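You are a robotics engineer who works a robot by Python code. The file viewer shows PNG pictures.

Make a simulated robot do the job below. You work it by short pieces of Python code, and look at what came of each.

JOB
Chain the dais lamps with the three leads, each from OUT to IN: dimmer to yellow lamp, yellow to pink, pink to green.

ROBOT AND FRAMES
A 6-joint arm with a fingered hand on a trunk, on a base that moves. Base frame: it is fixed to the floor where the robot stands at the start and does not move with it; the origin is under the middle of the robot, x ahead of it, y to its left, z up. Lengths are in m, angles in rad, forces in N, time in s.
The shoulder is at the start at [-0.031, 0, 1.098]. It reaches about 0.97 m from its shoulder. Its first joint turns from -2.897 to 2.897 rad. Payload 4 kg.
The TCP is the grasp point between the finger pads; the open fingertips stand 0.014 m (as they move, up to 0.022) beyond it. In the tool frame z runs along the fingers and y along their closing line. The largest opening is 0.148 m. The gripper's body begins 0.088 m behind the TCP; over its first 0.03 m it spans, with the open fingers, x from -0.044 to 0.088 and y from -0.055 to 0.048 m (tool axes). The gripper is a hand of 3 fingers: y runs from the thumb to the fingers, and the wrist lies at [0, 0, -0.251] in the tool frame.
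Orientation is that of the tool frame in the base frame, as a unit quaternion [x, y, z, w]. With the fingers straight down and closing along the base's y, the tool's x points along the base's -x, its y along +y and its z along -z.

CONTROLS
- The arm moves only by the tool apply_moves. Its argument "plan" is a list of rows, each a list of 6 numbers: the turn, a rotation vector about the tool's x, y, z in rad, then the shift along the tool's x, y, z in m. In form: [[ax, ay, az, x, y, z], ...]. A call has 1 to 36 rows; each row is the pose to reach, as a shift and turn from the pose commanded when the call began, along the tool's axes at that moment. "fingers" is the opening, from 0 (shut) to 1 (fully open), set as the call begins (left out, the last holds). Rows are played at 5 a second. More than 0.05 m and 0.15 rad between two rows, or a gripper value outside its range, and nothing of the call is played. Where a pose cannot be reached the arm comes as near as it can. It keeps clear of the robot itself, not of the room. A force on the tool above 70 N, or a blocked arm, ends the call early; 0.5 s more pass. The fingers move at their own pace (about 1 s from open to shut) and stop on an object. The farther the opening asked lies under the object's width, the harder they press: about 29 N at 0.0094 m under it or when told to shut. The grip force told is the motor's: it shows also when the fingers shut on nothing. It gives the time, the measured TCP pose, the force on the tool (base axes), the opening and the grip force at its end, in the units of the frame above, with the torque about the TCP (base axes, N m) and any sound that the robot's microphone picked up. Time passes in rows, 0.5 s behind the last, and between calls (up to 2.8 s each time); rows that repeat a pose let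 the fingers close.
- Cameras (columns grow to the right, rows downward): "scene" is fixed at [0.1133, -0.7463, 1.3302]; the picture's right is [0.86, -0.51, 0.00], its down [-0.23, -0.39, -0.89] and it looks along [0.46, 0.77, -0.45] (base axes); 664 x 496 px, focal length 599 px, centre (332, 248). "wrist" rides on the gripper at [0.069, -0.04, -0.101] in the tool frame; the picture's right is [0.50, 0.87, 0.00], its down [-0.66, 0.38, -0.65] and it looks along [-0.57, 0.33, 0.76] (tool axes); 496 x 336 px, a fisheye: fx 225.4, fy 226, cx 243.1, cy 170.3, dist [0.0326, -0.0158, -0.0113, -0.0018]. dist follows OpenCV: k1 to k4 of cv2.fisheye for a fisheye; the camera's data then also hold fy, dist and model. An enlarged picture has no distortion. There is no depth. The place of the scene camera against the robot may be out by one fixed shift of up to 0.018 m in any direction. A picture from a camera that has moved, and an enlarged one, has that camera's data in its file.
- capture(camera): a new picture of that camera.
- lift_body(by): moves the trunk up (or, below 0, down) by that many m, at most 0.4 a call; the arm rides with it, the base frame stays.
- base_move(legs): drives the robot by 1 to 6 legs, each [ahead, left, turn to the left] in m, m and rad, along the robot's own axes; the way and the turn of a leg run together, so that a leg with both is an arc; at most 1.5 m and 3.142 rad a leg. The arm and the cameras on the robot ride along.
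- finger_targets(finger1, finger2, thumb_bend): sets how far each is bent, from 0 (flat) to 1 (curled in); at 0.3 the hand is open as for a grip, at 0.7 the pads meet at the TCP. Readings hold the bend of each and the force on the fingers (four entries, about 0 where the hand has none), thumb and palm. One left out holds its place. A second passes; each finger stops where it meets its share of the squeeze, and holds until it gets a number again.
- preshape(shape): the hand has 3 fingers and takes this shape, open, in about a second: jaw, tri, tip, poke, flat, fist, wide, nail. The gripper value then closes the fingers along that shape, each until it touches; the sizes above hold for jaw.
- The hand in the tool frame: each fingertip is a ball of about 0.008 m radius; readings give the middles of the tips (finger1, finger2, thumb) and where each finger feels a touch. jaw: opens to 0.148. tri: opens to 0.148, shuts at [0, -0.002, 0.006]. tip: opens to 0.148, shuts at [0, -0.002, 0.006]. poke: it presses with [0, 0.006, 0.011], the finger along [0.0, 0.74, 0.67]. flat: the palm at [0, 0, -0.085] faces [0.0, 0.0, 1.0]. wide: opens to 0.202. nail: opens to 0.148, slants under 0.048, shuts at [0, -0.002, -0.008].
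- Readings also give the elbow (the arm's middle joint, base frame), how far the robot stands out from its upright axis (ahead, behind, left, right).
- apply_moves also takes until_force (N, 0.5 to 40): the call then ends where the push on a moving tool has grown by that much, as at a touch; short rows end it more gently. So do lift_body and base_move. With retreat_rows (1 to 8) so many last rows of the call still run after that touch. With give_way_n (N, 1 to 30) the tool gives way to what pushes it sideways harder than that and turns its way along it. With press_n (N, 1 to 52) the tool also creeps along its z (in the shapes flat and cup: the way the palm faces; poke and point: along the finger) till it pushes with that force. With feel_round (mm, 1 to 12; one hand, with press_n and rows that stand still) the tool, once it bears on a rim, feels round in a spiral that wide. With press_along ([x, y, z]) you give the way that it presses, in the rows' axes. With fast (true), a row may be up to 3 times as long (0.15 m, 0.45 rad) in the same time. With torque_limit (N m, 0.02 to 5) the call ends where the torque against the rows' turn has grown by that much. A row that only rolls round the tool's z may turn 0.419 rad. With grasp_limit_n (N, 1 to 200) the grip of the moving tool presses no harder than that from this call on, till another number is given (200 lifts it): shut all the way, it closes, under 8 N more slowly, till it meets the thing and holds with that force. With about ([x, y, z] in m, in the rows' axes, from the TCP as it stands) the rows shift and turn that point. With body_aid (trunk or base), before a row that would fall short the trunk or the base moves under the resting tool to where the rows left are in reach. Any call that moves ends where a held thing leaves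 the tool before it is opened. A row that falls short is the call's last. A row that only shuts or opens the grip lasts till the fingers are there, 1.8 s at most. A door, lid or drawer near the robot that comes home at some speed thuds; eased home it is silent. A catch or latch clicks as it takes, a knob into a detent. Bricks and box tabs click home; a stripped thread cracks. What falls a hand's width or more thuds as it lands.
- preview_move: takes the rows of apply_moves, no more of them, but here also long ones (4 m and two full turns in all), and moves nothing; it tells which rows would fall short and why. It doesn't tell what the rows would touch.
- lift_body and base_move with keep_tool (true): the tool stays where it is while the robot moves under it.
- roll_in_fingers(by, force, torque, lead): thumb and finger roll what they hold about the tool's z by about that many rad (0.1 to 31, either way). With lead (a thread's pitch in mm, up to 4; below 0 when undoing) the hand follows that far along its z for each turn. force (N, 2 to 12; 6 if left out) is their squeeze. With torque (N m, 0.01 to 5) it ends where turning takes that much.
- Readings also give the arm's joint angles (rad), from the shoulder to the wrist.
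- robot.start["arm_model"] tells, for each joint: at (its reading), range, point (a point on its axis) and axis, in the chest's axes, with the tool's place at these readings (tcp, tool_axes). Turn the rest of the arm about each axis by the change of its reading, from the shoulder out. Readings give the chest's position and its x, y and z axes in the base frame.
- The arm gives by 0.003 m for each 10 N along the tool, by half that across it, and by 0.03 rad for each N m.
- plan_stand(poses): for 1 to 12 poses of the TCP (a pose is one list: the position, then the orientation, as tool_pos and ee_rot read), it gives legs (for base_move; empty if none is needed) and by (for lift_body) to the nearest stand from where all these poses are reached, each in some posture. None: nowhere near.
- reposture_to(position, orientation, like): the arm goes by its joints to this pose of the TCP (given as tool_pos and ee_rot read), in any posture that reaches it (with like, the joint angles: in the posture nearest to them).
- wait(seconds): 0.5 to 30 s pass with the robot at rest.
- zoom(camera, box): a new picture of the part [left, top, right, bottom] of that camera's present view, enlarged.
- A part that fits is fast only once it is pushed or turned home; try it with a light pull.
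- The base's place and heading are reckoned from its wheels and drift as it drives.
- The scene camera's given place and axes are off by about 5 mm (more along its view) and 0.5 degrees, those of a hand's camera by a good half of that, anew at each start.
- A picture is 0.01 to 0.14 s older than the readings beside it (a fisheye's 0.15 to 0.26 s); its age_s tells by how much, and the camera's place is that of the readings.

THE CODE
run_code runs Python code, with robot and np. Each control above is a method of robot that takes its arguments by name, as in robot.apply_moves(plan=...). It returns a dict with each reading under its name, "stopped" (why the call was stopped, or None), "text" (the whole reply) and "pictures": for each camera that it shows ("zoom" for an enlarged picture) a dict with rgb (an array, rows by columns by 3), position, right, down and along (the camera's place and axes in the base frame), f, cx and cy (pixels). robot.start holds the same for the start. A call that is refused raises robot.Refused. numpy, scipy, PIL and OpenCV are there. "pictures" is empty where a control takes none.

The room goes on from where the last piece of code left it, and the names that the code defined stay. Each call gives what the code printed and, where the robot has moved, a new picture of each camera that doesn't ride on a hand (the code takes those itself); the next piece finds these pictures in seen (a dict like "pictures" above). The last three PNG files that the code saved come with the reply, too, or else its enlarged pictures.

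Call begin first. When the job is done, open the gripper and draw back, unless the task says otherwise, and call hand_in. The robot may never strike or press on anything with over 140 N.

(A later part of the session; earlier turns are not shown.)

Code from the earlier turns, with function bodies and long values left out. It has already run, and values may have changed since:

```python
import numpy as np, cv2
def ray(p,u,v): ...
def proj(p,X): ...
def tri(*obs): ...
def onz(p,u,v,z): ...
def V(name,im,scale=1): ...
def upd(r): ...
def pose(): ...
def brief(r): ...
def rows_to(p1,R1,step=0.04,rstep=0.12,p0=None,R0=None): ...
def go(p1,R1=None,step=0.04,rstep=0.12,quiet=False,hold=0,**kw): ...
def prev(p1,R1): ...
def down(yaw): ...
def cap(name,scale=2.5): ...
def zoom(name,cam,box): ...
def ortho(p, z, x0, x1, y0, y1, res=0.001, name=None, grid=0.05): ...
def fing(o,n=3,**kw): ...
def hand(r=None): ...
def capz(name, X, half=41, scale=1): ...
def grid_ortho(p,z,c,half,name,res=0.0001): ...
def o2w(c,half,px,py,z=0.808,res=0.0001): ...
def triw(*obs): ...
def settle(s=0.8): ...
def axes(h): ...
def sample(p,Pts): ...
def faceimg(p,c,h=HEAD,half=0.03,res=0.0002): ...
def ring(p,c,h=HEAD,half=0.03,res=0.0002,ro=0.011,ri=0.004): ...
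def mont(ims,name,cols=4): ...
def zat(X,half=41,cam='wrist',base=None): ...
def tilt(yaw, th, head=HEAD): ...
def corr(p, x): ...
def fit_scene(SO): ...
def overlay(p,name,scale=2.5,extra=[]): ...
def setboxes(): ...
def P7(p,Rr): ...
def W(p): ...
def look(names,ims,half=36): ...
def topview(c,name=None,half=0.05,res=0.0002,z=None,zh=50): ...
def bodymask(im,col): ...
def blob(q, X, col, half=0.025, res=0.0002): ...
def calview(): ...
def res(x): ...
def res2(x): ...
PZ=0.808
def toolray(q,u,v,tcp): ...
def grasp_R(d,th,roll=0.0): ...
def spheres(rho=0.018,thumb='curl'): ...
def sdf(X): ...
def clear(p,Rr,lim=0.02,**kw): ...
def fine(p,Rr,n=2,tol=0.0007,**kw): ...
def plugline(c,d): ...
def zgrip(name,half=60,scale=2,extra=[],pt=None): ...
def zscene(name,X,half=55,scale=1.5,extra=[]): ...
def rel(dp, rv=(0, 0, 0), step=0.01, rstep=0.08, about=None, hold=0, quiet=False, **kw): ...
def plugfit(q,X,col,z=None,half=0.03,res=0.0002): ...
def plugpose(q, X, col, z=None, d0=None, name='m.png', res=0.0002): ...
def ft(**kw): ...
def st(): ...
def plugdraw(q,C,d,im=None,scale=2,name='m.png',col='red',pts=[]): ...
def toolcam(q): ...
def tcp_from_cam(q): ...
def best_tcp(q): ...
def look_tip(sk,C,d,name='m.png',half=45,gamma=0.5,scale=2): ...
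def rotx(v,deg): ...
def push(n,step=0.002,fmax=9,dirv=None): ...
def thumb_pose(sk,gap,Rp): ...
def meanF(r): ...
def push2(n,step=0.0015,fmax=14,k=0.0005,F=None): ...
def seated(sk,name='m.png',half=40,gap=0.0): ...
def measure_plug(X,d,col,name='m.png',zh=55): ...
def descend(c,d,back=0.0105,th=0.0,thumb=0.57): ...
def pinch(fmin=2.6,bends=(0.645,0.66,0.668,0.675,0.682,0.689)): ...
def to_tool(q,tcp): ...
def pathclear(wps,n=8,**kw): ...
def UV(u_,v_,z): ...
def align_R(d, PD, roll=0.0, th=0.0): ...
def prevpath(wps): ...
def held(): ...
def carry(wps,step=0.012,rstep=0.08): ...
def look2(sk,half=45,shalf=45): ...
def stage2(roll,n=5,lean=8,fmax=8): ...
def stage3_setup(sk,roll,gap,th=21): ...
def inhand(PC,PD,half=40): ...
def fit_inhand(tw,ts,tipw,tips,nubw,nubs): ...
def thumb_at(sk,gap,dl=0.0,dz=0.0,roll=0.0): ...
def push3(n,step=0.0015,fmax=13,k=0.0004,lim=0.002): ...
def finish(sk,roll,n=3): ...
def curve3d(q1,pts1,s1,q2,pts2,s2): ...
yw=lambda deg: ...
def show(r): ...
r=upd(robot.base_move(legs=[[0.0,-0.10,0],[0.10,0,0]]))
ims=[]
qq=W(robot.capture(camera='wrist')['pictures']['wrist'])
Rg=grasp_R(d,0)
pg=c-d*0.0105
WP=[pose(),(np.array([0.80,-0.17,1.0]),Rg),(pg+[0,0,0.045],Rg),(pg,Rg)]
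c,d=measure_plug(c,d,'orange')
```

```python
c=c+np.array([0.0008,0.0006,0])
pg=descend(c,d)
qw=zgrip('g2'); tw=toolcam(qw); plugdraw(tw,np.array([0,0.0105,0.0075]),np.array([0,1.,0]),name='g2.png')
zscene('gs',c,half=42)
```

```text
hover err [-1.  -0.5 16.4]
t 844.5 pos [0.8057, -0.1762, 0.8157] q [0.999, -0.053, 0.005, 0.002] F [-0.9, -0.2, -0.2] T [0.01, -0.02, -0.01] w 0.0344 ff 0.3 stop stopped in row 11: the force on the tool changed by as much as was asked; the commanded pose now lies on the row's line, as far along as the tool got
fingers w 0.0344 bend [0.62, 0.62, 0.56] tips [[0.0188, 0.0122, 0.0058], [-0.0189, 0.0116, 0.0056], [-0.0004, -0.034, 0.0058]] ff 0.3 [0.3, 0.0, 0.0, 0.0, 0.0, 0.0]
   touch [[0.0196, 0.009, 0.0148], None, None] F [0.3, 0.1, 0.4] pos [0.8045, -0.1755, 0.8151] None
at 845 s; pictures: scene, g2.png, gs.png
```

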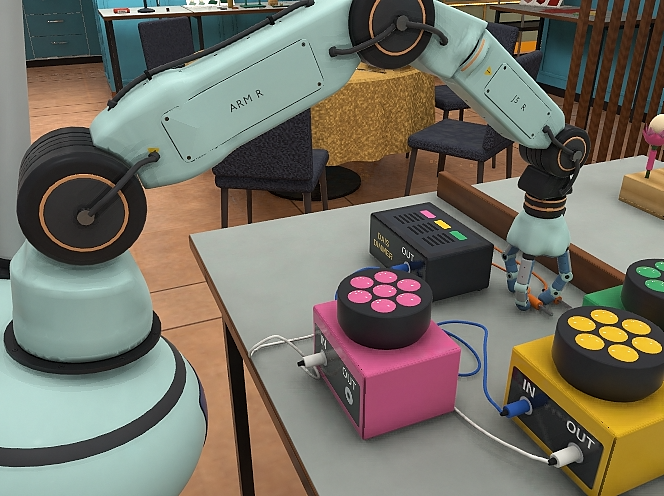

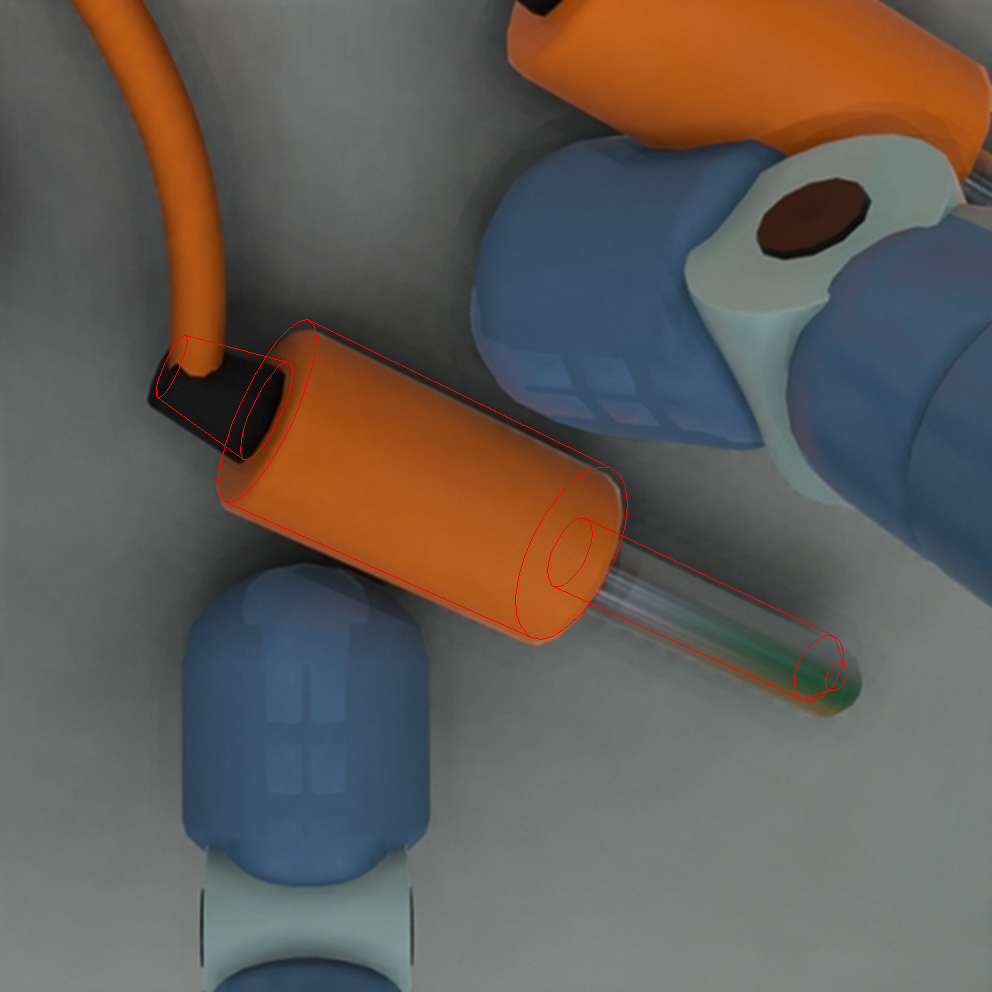

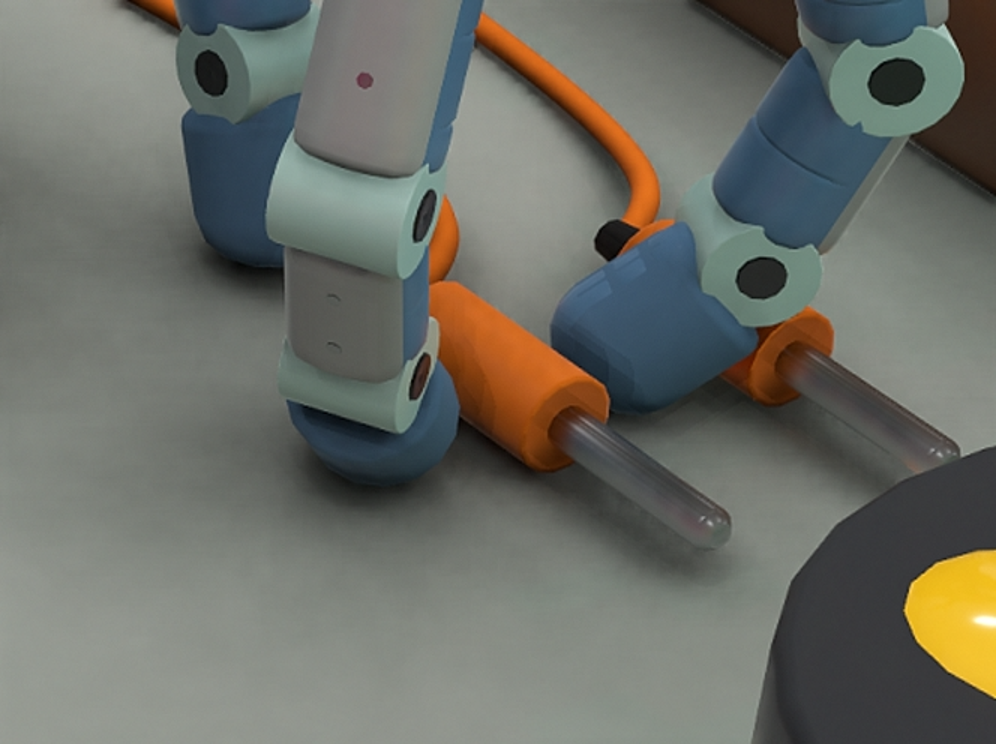

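```python
rel([0,0,0.0004],quiet=True,grasp_limit_n=8)
ft(finger1=.645,finger2=.645); ft(finger1=.66,finger2=.66); ft(finger1=.673,finger2=.673)
rel([0,0,.004],step=.001); st()
if held():
    rel([0,0,.02],step=.002); settle(); st()
PC=np.array([0,0.009,0.008]); PD=np.array([0,1.,0])
tw,ts=inhand(PC,PD)
```

```text
fingers w 0.0307 bend [0.64, 0.64, 0.56] tips [[0.0163, 0.0091, 0.0061], [-0.0157, 0.0095, 0.007], [-0.0004, -0.034, 0.0058]] ff 0.2 [0.1, 0.0, 0.0, 0.1, 0.1, 0.0]
   touch None F [0.6, 0.5, 0.5] pos [0.805, -0.1759, 0.8152] None
fingers w 0.0288 bend [0.66, 0.66, 0.56] tips [[0.0138, 0.0086, 0.0057], [-0.0128, 0.0082, 0.0061], [-0.0004, -0.034, 0.0058]] ff 2.9 [2.4, 2.9, 0.0, 0.1, 0.0, 0.0]
   touch [[0.0084, 0.0085, 0.0067], [-0.0083, 0.0072, 0.0086], None] F [-1.1, -0.6, 0.5] pos [0.8048, -0.1757, 0.8155] None
fingers w 0.0273 bend [0.66, 0.66, 0.56] tips [[0.0129, 0.0075, 0.0062], [-0.0138, 0.0072, 0.0072], [-0.0004, -0.034, 0.0058]] ff 5.1 [3.7, 6.5, 0.0, 0.1, 0.1, 0.0]
   touch [[0.0065, 0.0077, 0.0078], [-0.0103, 0.0071, 0.0119], None] F [0.5, -0.2, 2.6] pos [0.8052, -0.1762, 0.8151] None
t 849.4 pos [0.8064, -0.1757, 0.819] q [0.999, -0.053, 0.005, 0.002] F [-0.8, -0.7, -0.4] T [0.0, -0.02, -0.05] w 0.0271 ff 3.0 stop None
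fingers w 0.0271 bend [0.67, 0.65, 0.56] tips [[0.0129, 0.0075, 0.0062], [-0.0139, 0.0078, 0.0081], [-0.0004, -0.034, 0.0058]] ff 3.0 [3.1, 3.0, 0.0, 0.1, 0.0, 0.0]
   touch [[0.0054, 0.0061, 0.0062], [-0.0084, 0.0062, 0.0087], None] F [-0.8, -0.7, -0.4] pos [0.8064, -0.1757, 0.819] None
t 851.7 pos [0.8063, -0.1774, 0.8392] q [0.999, -0.053, 0.005, 0.001] F [0.1, 0.4, 0.0] T [0.02, 0.0, 0.01] w 0.0271 ff 3.2 stop None
fingers w 0.0271 bend [0.67, 0.65, 0.56] tips [[0.0129, 0.0075, 0.0062], [-0.0139, 0.0078, 0.0081], [-0.0004, -0.034, 0.0058]] ff 3.0 [3.1, 3.1, 0.0, 0.0, 0.0, 0.0]
   touch [[0.006, 0.0073, 0.0076], [-0.0075, 0.0074, 0.0089], None] F [-0.4, 0.0, -0.4] pos [0.8065, -0.1774, 0.8393] None
at 853 s; pictures: scene, g2.png, gs.png
```

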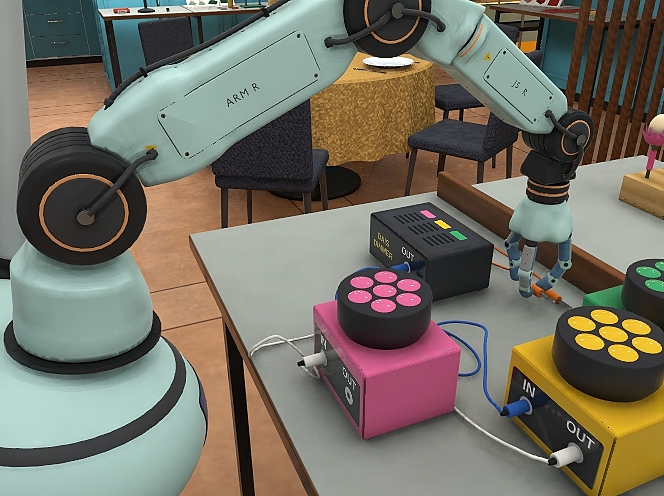

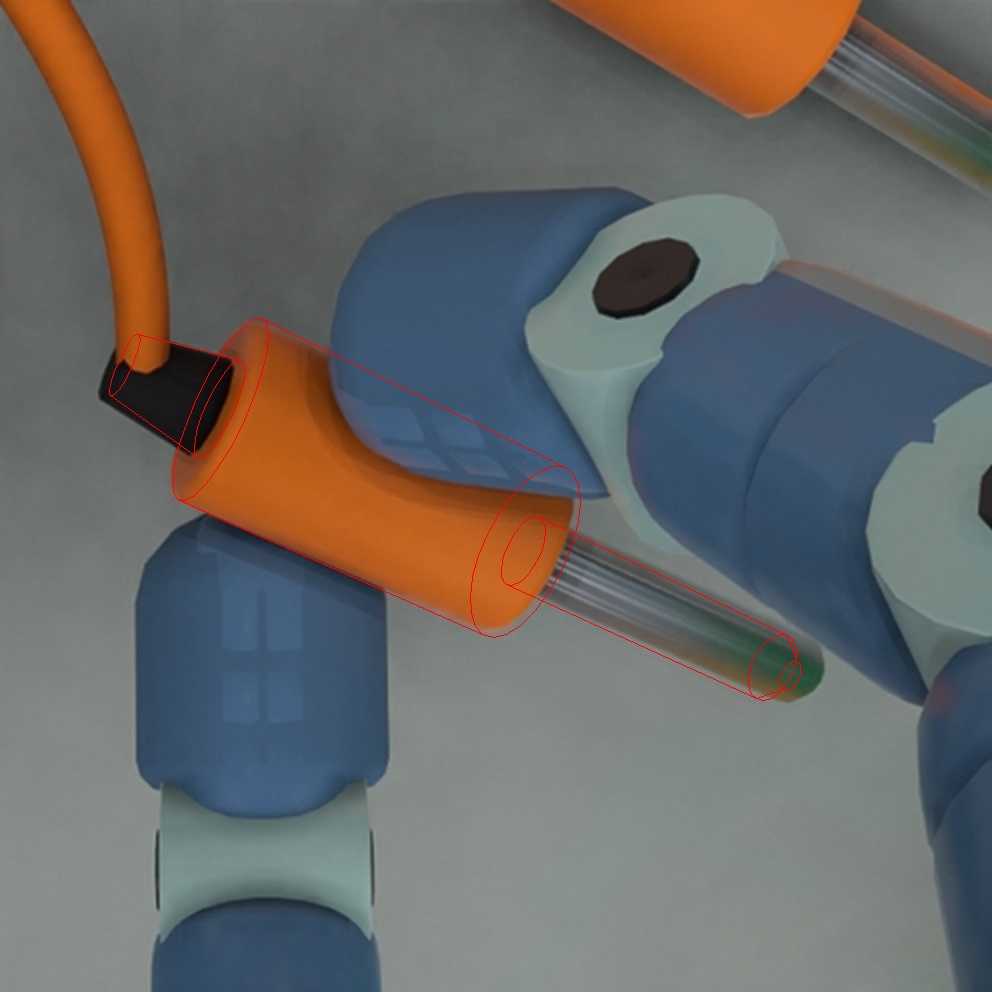

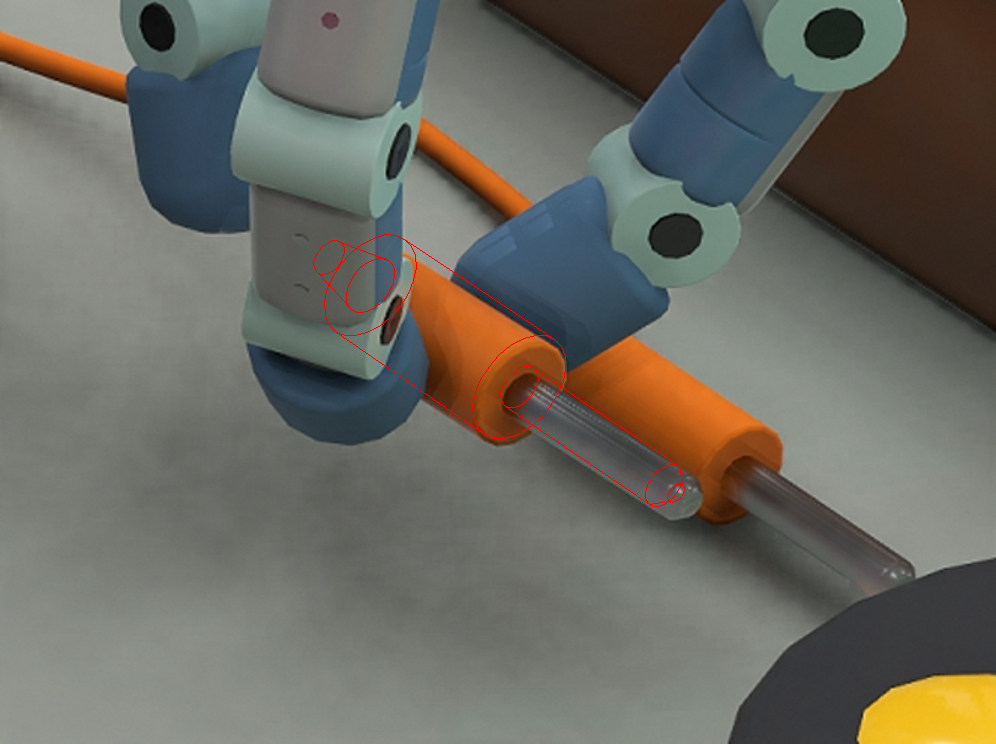

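```python
p,Rr=pose()
WP=[(p,Rr),(np.array([0.795,-0.18,0.92]),Rr),(np.array([0.72,-0.22,1.0]),Rr)]
print(pathclear(WP,thumb=0.034)); prevpath(WP[1:])
carry(WP[1:],step=0.008,rstep=0.06); r=settle(); st(); print(r['mean force'])
zscene('gs',np.array([0.80,-0.17,0.88]),half=110)
cap('w0',2)
```

```text
{'f2-table': 0.0237, 'th-table': 0.0238, 'f1-table': 0.024}
every row is in reach
fingertips at the last pose, as now bent (base frame): [[0.733, -0.228, 0.994], [0.706, -0.225, 0.992], [0.724, -0.186, 0.994]]
[0.7941, -0.1784, 0.9194] [3.2, 3.1] [[0.0051, 0.0067, 0.0071], [-0.008, 0.0067, 0.008], None] [-0.5, 0.6, -0.2] [0.131, 0.705, 0.0, 1.246, 0.021, 1.03, 1.538]
[0.7216, -0.2205, 1.0013] [3.1, 3.1] [[0.0057, 0.007, 0.0075], [-0.0079, 0.007, 0.0081], None] [0.1, 0.3, 0.5] [0.232, 0.44, 0.0, 1.489, 0.044, 1.059, 1.428]
fingers w 0.0271 bend [0.67, 0.65, 0.56] tips [[0.0126, 0.0072, 0.0056], [-0.0139, 0.0078, 0.0081], [-0.0004, -0.034, 0.0058]] ff 2.7 [3.1, 3.2, 0.0, 0.0, 0.0, 0.0]
   touch [[0.0061, 0.0071, 0.0073], [-0.0084, 0.0073, 0.0082], None] F [-0.5, -0.3, 0.1] pos [0.7218, -0.2205, 1.0012] None
[0.05, 0.14, -0.17]
at 859 s; pictures: scene, gs.png, w0.png
```

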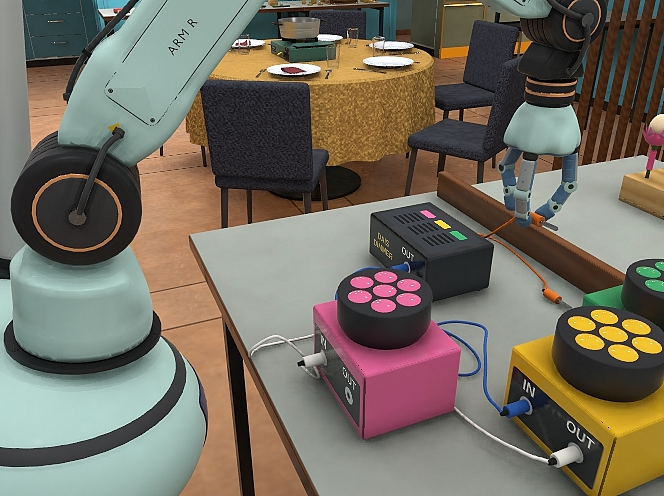

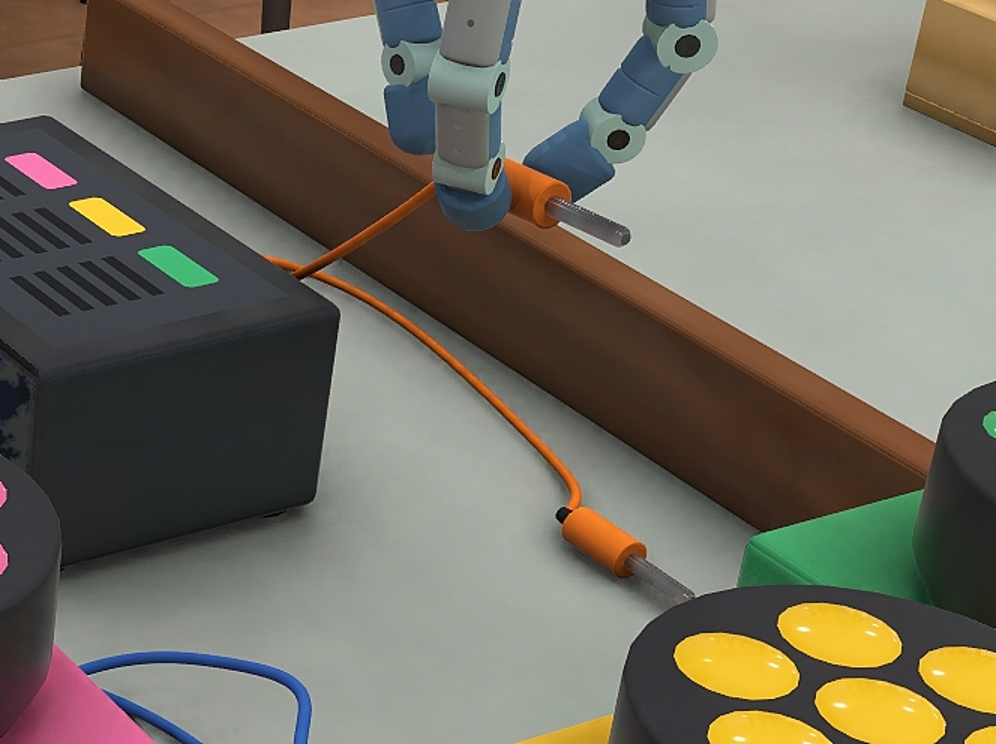

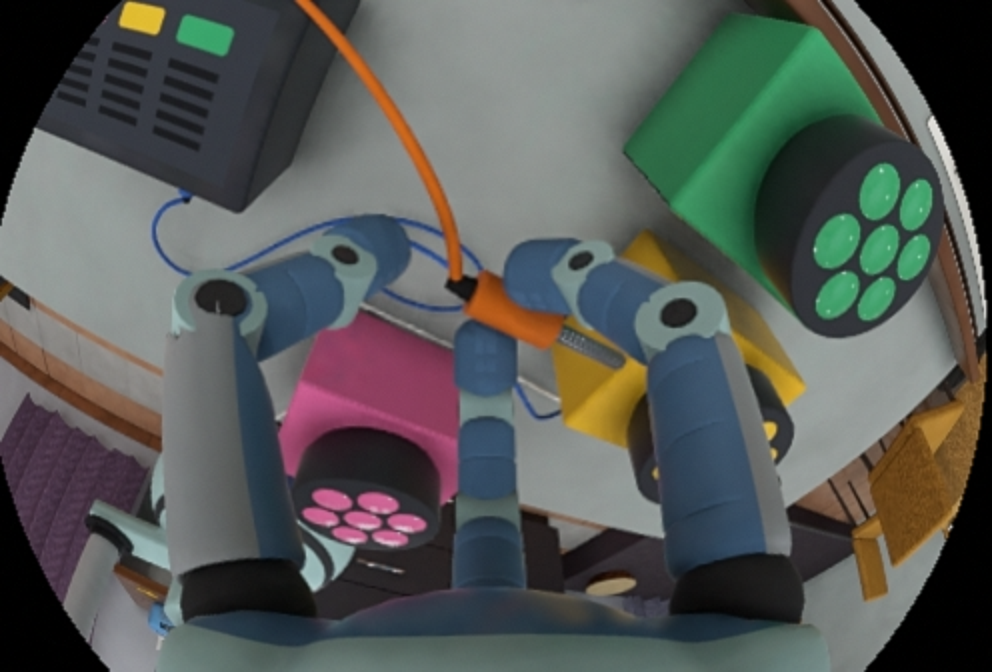

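```python
p,Rr=pose()
WP=[(p,Rr),(np.array([0.60,-0.30,1.02]),Rr)]
print(pathclear(WP,thumb=0.034)); prevpath(WP[1:])
carry(WP[1:],step=0.008,rstep=0.06); r=settle(); st(); print(r['mean force'])
r=upd(robot.base_move(legs=[[-0.19,0,0]],keep_tool=True)); brief(r); st(); print(r['robot x, y, heading'])
settle()
zscene('gs',np.array([0.75,-0.22,0.90]),half=130)
cap('w0',2)
```

```text
{}
every row is in reach
fingertips at the last pose, as now bent (base frame): [[0.611, -0.309, 1.014], [0.585, -0.306, 1.011], [0.603, -0.267, 1.014]]
[0.6003, -0.3011, 1.0188] [3.1, 3.0] [[0.0065, 0.007, 0.007], [-0.0087, 0.0074, 0.0084], None] [0.7, -0.3, 0.1] [0.475, 0.216, 0.0, 1.822, 0.089, 0.967, 1.157]
fingers w 0.0271 bend [0.67, 0.65, 0.56] tips [[0.0126, 0.0072, 0.0056], [-0.0139, 0.0078, 0.0081], [-0.0004, -0.034, 0.0058]] ff 2.9 [3.0, 3.0, 0.0, 0.0, 0.0, 0.0]
   touch [[0.006, 0.0072, 0.0064], [-0.0075, 0.0071, 0.0078], None] F [0.5, 0.1, 0.2] pos [0.6007, -0.3008, 1.0187] None
[0.18, 0.43, -0.18]
t 868.9 pos [0.5994, -0.3012, 1.02] q [0.999, -0.053, 0.004, -0.003] F [0.2, -1.1, -0.4] T [0.0, -0.01, 0.0] w 0.0271 ff 2.9 stop None
fingers w 0.0271 bend [0.67, 0.65, 0.56] tips [[0.0126, 0.0072, 0.0056], [-0.0139, 0.0078, 0.0081], [-0.0004, -0.034, 0.0058]] ff 2.9 [2.9, 2.9, 0.0, 0.0, 0.1, 0.1]
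   touch [[0.0051, 0.0065, 0.0067], [-0.0085, 0.0073, 0.0082], None] F [0.2, -1.1, -0.4] pos [0.5994, -0.3012, 1.02] None
[0.0129, -0.0969, 0.001]
at 870 s; pictures: scene, gs.png, w0.png
```

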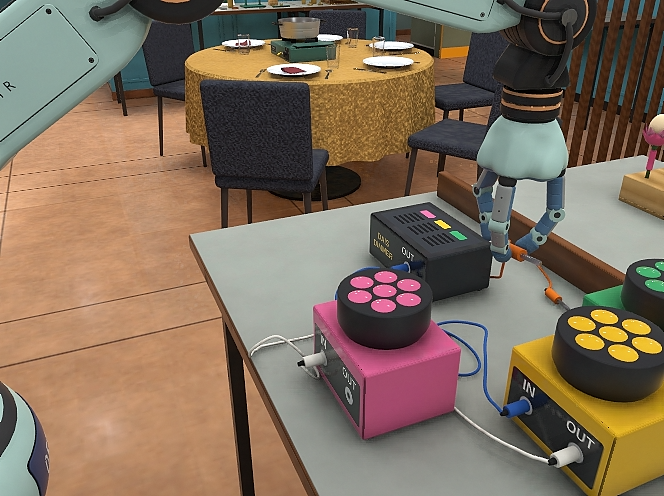

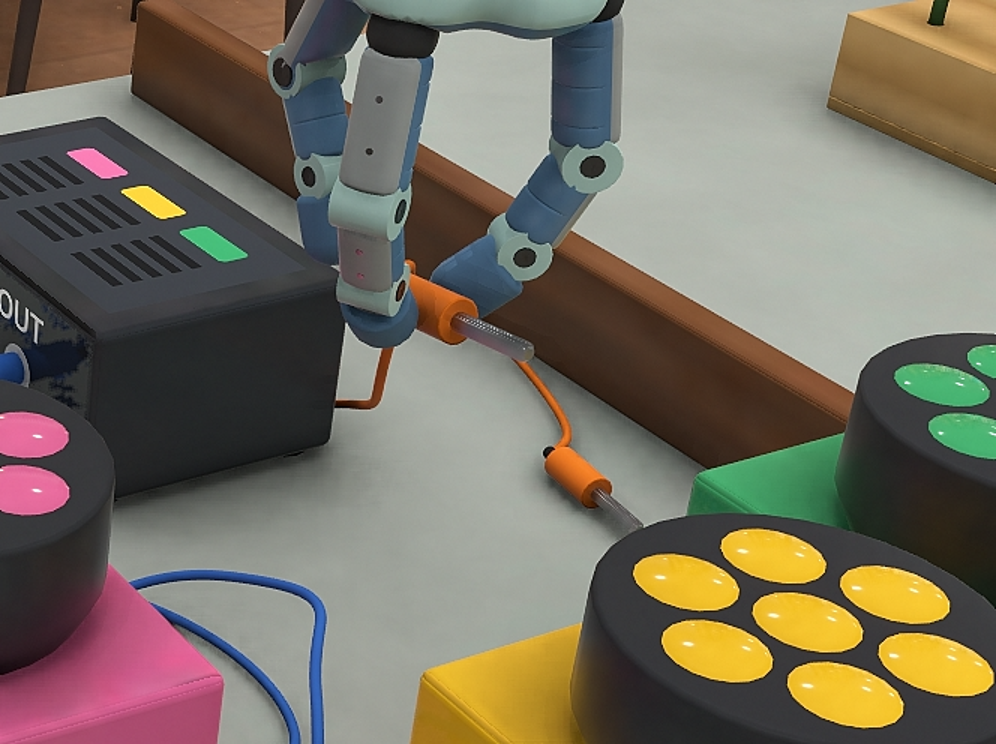

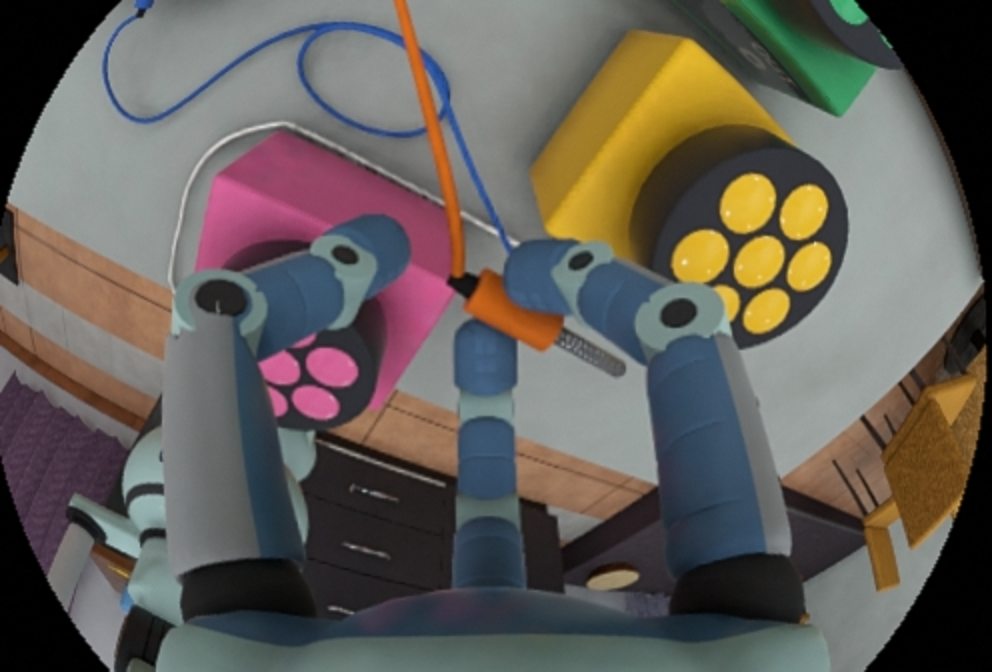

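```python
r=settle(2.5); print(r['mean force'])
zscene('gs',np.array([0.80,-0.10,0.82]),half=45)
b=W(robot.capture(camera='wrist')['pictures']['wrist'])
print(proj(b,np.array([0.80,-0.10,0.80])))
```

```text
[0.24, 0.05, -0.09]
[166.277  -87.8989]
at 872 s; pictures: scene, gs.png
```

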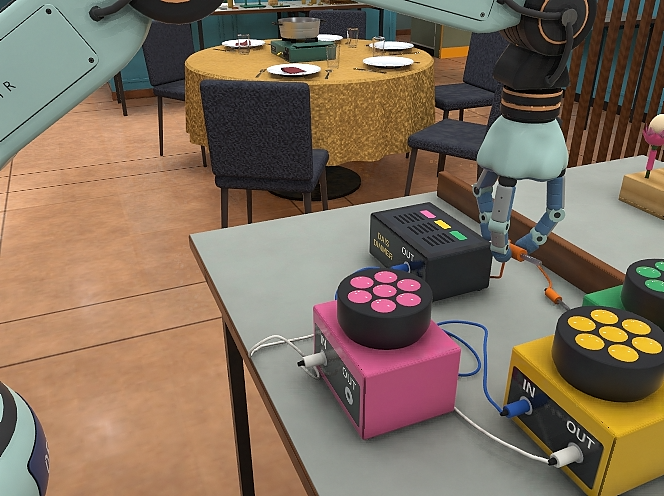

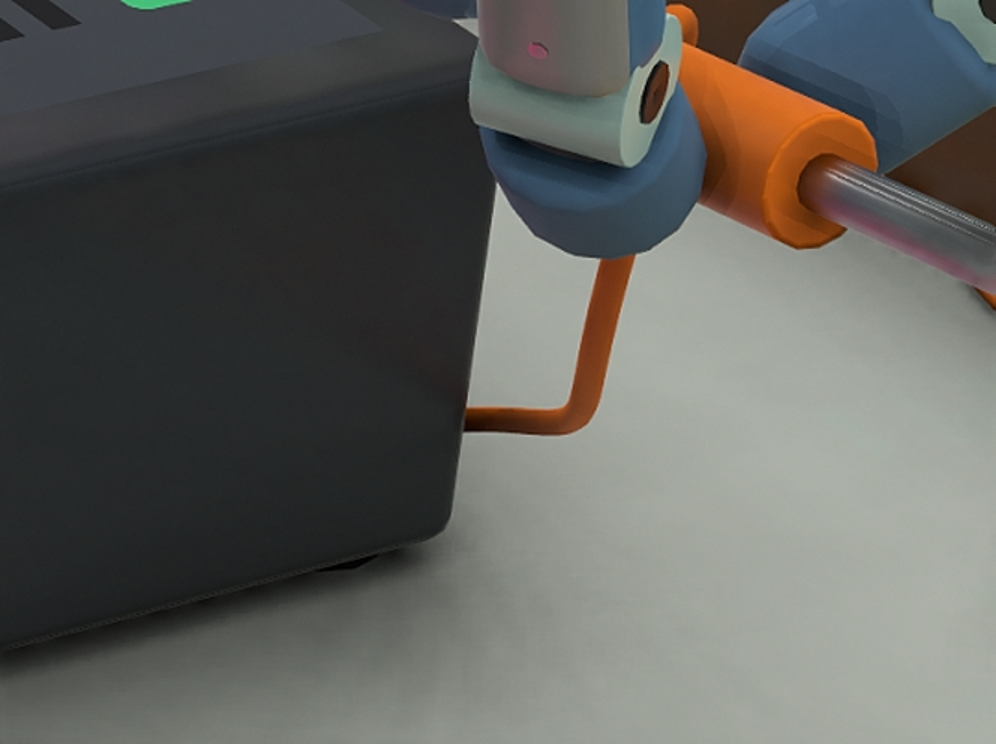

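```python
p,Rr=pose()
WP=[(p,Rr),(np.array([0.48,-0.355,1.02]),Rr)]
print(pathclear(WP,thumb=0.034)); prevpath(WP[1:])
r=go(*WP[1],step=0.006,until_force=2.0); r=settle(1.5); st(); print(r['mean force'])
zscene('gs',np.array([0.72,-0.22,0.90]),half=150)
cap('w0',2)
```

```text
{}
every row is in reach
fingertips at the last pose, as now bent (base frame): [[0.492, -0.363, 1.014], [0.466, -0.361, 1.011], [0.484, -0.321, 1.014]]
t 878.0 pos [0.4785, -0.3547, 1.0193] q [0.999, -0.053, 0.005, -0.003] F [-1.1, 0.6, -0.3] T [0.0, 0.01, 0.0] w 0.0271 ff 3.2 stop None
fingers w 0.0271 bend [0.67, 0.65, 0.56] tips [[0.0126, 0.0072, 0.0056], [-0.0139, 0.0078, 0.0081], [-0.0004, -0.034, 0.0058]] ff 3.1 [3.0, 3.1, 0.1, 0.0, 0.0, 0.1]
   touch [[0.0055, 0.007, 0.0079], [-0.0077, 0.007, 0.0081], None] F [-0.3, 0.5, 0.7] pos [0.4785, -0.3549, 1.0193] None
[0.12, -0.14, -0.36]
at 879 s; pictures: scene, gs.png, w0.png
```

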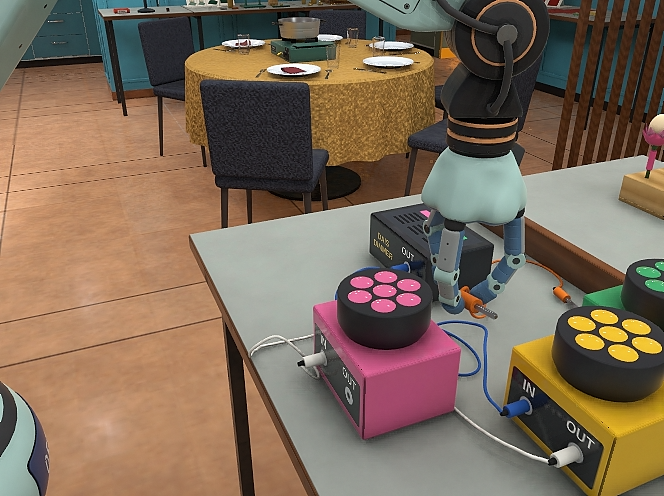

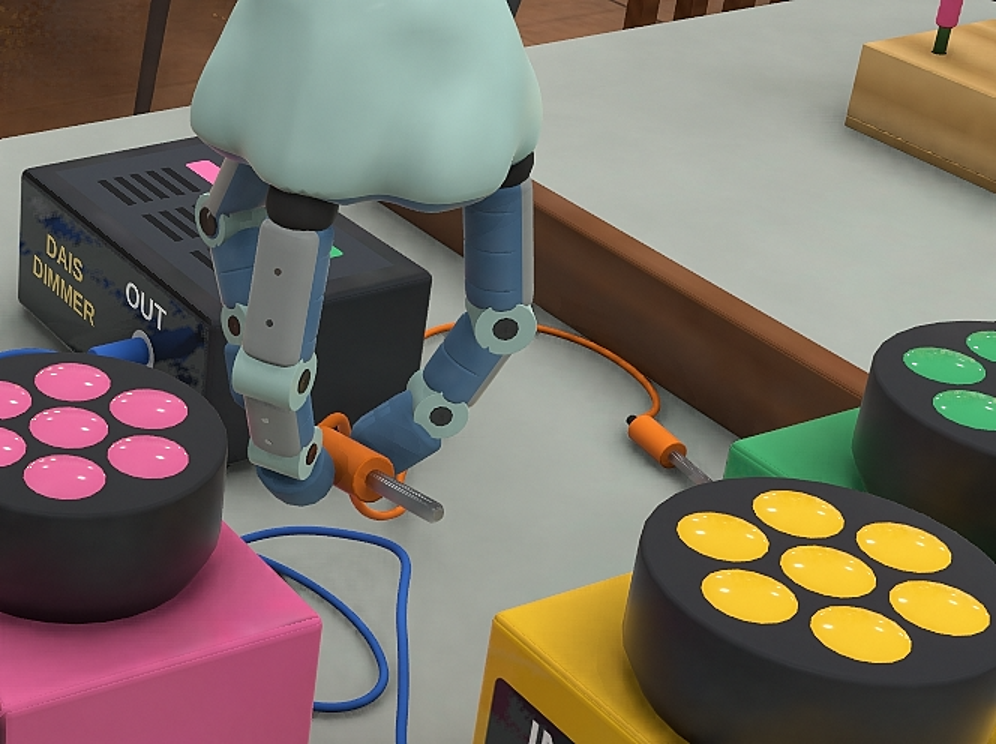

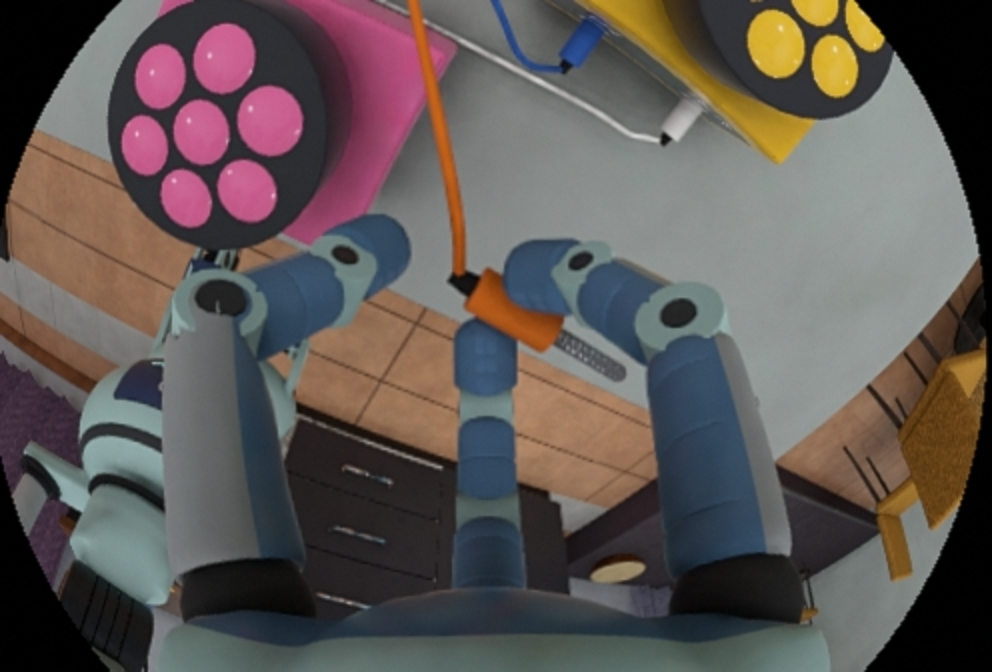

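```python
r=upd(robot.base_move(legs=[[-0.14,0,0]],keep_tool=True)); brief(r); print(r['robot x, y, heading'])
p,Rr=pose()
WP=[(p,Rr),(np.array([0.40,-0.375,0.99]),Rr),(np.array([0.32,-0.385,0.93]),Rr)]
print(pathclear(WP,thumb=0.034)); prevpath(WP[1:])
carry(WP[1:],step=0.006); r=settle(1.5); st(); print(r['mean force'])
zscene('gs',np.array([0.80,-0.19,0.81]),half=80)
cap('w0',2)
```

```text
t 882.8 pos [0.4795, -0.354, 1.0192] q [0.999, -0.053, 0.005, -0.003] F [-0.2, 0.5, 0.6] T [-0.03, 0.01, 0.01] w 0.0271 ff 2.9 stop None
[-0.122, -0.1014, -0.003]
{}
every row is in reach
fingertips at the last pose, as now bent (base frame): [[0.331, -0.394, 0.925], [0.306, -0.391, 0.922], [0.324, -0.352, 0.925]]
[0.4011, -0.3743, 0.9885] [3.0, 2.9] [[0.0065, 0.0072, 0.0073], [-0.008, 0.0073, 0.0075], None] [0.0, -0.7, 0.4] [0.483, 0.634, 0.0, 1.201, 0.087, 1.164, 1.166]
[0.3191, -0.3855, 0.9313] [2.9, 3.0] [[0.0057, 0.0073, 0.0072], [-0.0077, 0.0069, 0.0077], None] [1.0, 0.2, -0.1] [0.564, 0.534, 0.0, 1.581, 0.117, 0.894, 1.047]
fingers w 0.0271 bend [0.67, 0.65, 0.56] tips [[0.0126, 0.0072, 0.0056], [-0.0139, 0.0078, 0.0081], [-0.0004, -0.034, 0.0058]] ff 2.7 [3.1, 2.8, 0.1, 0.1, 0.1, 0.0]
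   touch [[0.0059, 0.0066, 0.0071], [-0.0083, 0.0072, 0.0083], None] F [-0.5, 0.3, -0.5] pos [0.3189, -0.3855, 0.9312] None
[0.17, 0.06, -0.28]
at 892 s; pictures: scene, gs.png, w0.png
```

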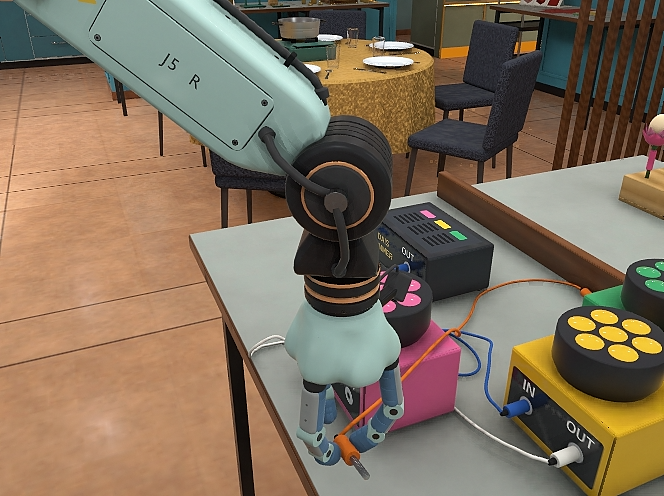

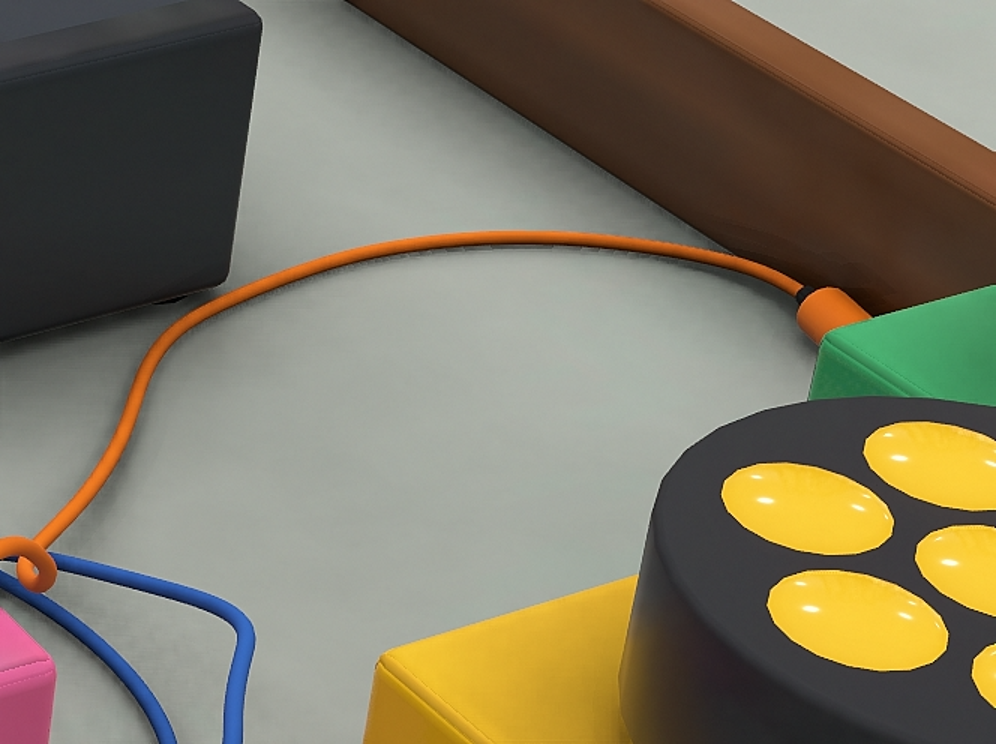

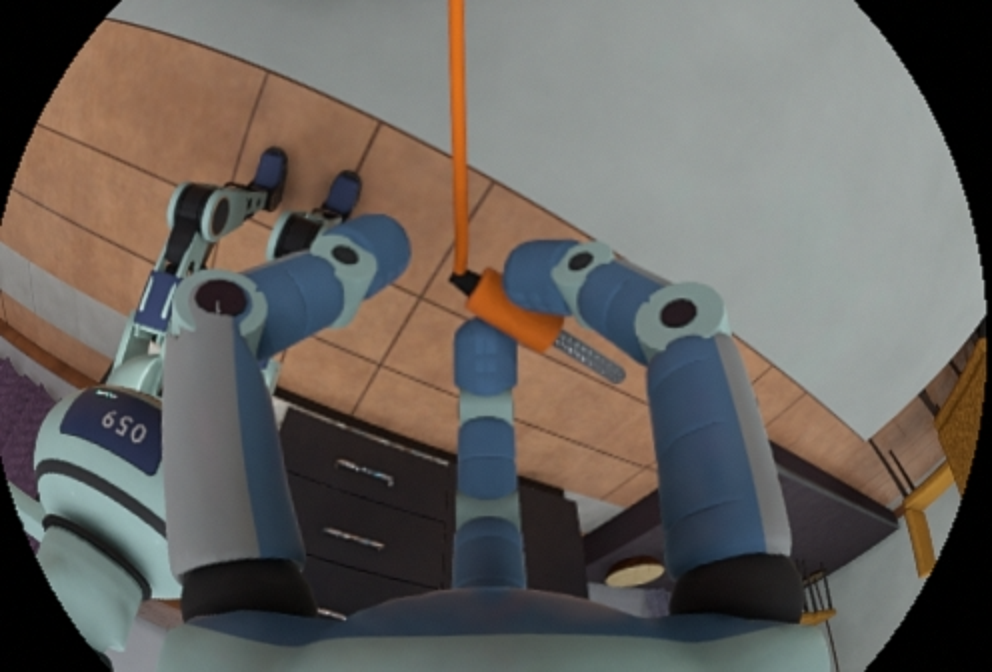

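```python
p,Rr=pose()
WP=[(p,Rr),(np.array([0.235,-0.40,0.90]),yw(245))]
prevpath(WP[1:])
r=go(*WP[1],step=0.005,rstep=0.04,until_force=2.0); r=settle(1.5); st(); print(r['mean force'])
zscene('gs',np.array([0.76,-0.19,0.81]),half=100)
cap('w0',2)
```

```text
every row is in reach
fingertips at the last pose, as now bent (base frame): [[0.243, -0.413, 0.895], [0.22, -0.402, 0.893], [0.25, -0.371, 0.895]]
t 896.0 pos [0.2346, -0.4008, 0.9004] q [0.977, -0.215, -0.001, 0.001] F [0.4, -0.2, -1.2] T [-0.03, 0.0, 0.0] w 0.027 ff 3.4 stop None
fingers w 0.027 bend [0.67, 0.65, 0.56] tips [[0.0126, 0.0072, 0.0056], [-0.0139, 0.0078, 0.0081], [-0.0004, -0.034, 0.0058]] ff 2.9 [3.0, 2.9, 0.0, 0.1, 0.0, 0.0]
   touch [[0.0062, 0.0073, 0.0069], [-0.0085, 0.0075, 0.008], None] F [0.6, -0.1, -0.4] pos [0.2347, -0.4007, 0.9005] None
[-0.03, -0.09, -0.28]
at 898 s; pictures: scene, gs.png, w0.png
```

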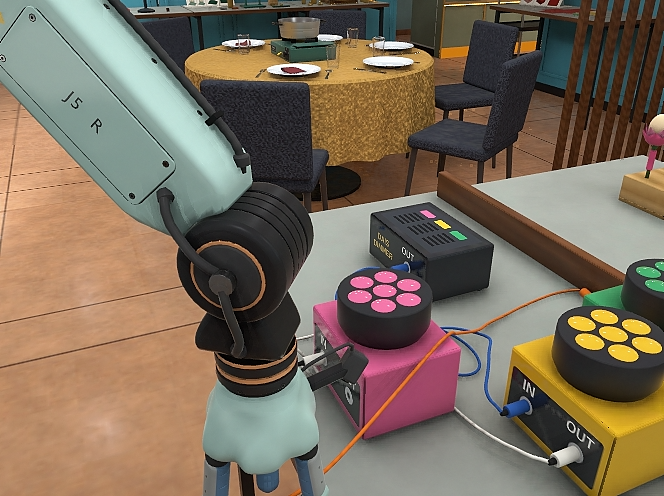

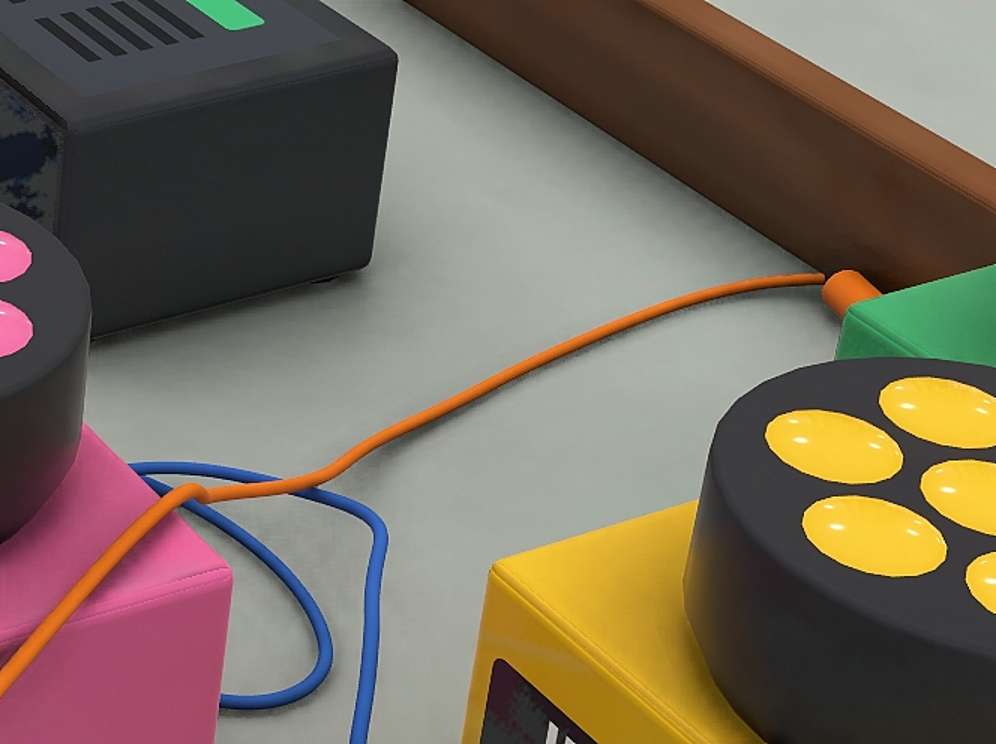

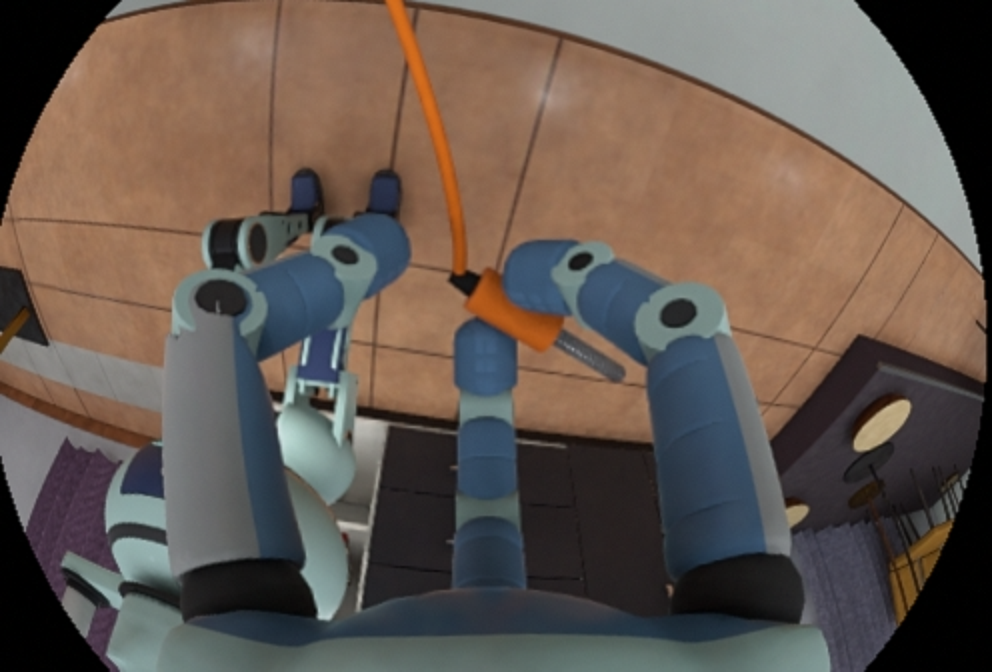

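```python
p,Rr=pose()
WP=[(p,Rr),(np.array([0.145,-0.465,0.89]),yw(245))]
prevpath(WP[1:])
r=go(*WP[1],step=0.004,rstep=0.04,until_force=2.0); r=settle(1.5); st(); print(r['mean force'])
zscene('gs',np.array([0.76,-0.19,0.81]),half=100)
cap('w0',2)
```

```text
every row is in reach
fingertips at the last pose, as now bent (base frame): [[0.154, -0.477, 0.884], [0.13, -0.466, 0.882], [0.16, -0.435, 0.884]]
t 903.6 pos [0.1455, -0.4658, 0.8908] q [0.977, -0.215, 0.003, 0.001] F [0.8, 0.1, 0.0] T [0.04, 0.0, -0.02] w 0.027 ff 2.4 stop None
fingers w 0.027 bend [0.67, 0.65, 0.56] tips [[0.0126, 0.0072, 0.0056], [-0.0139, 0.0078, 0.0081], [-0.0004, -0.034, 0.0058]] ff 2.4 [3.0, 2.9, 0.1, 0.1, 0.1, 0.0]
   touch [[0.0061, 0.0073, 0.0073], [-0.008, 0.0065, 0.0074], None] F [0.3, 0.3, -0.2] pos [0.1453, -0.4662, 0.8907] None
[0.14, 0.07, -0.24]
at 905 s; pictures: scene, gs.png, w0.png
```

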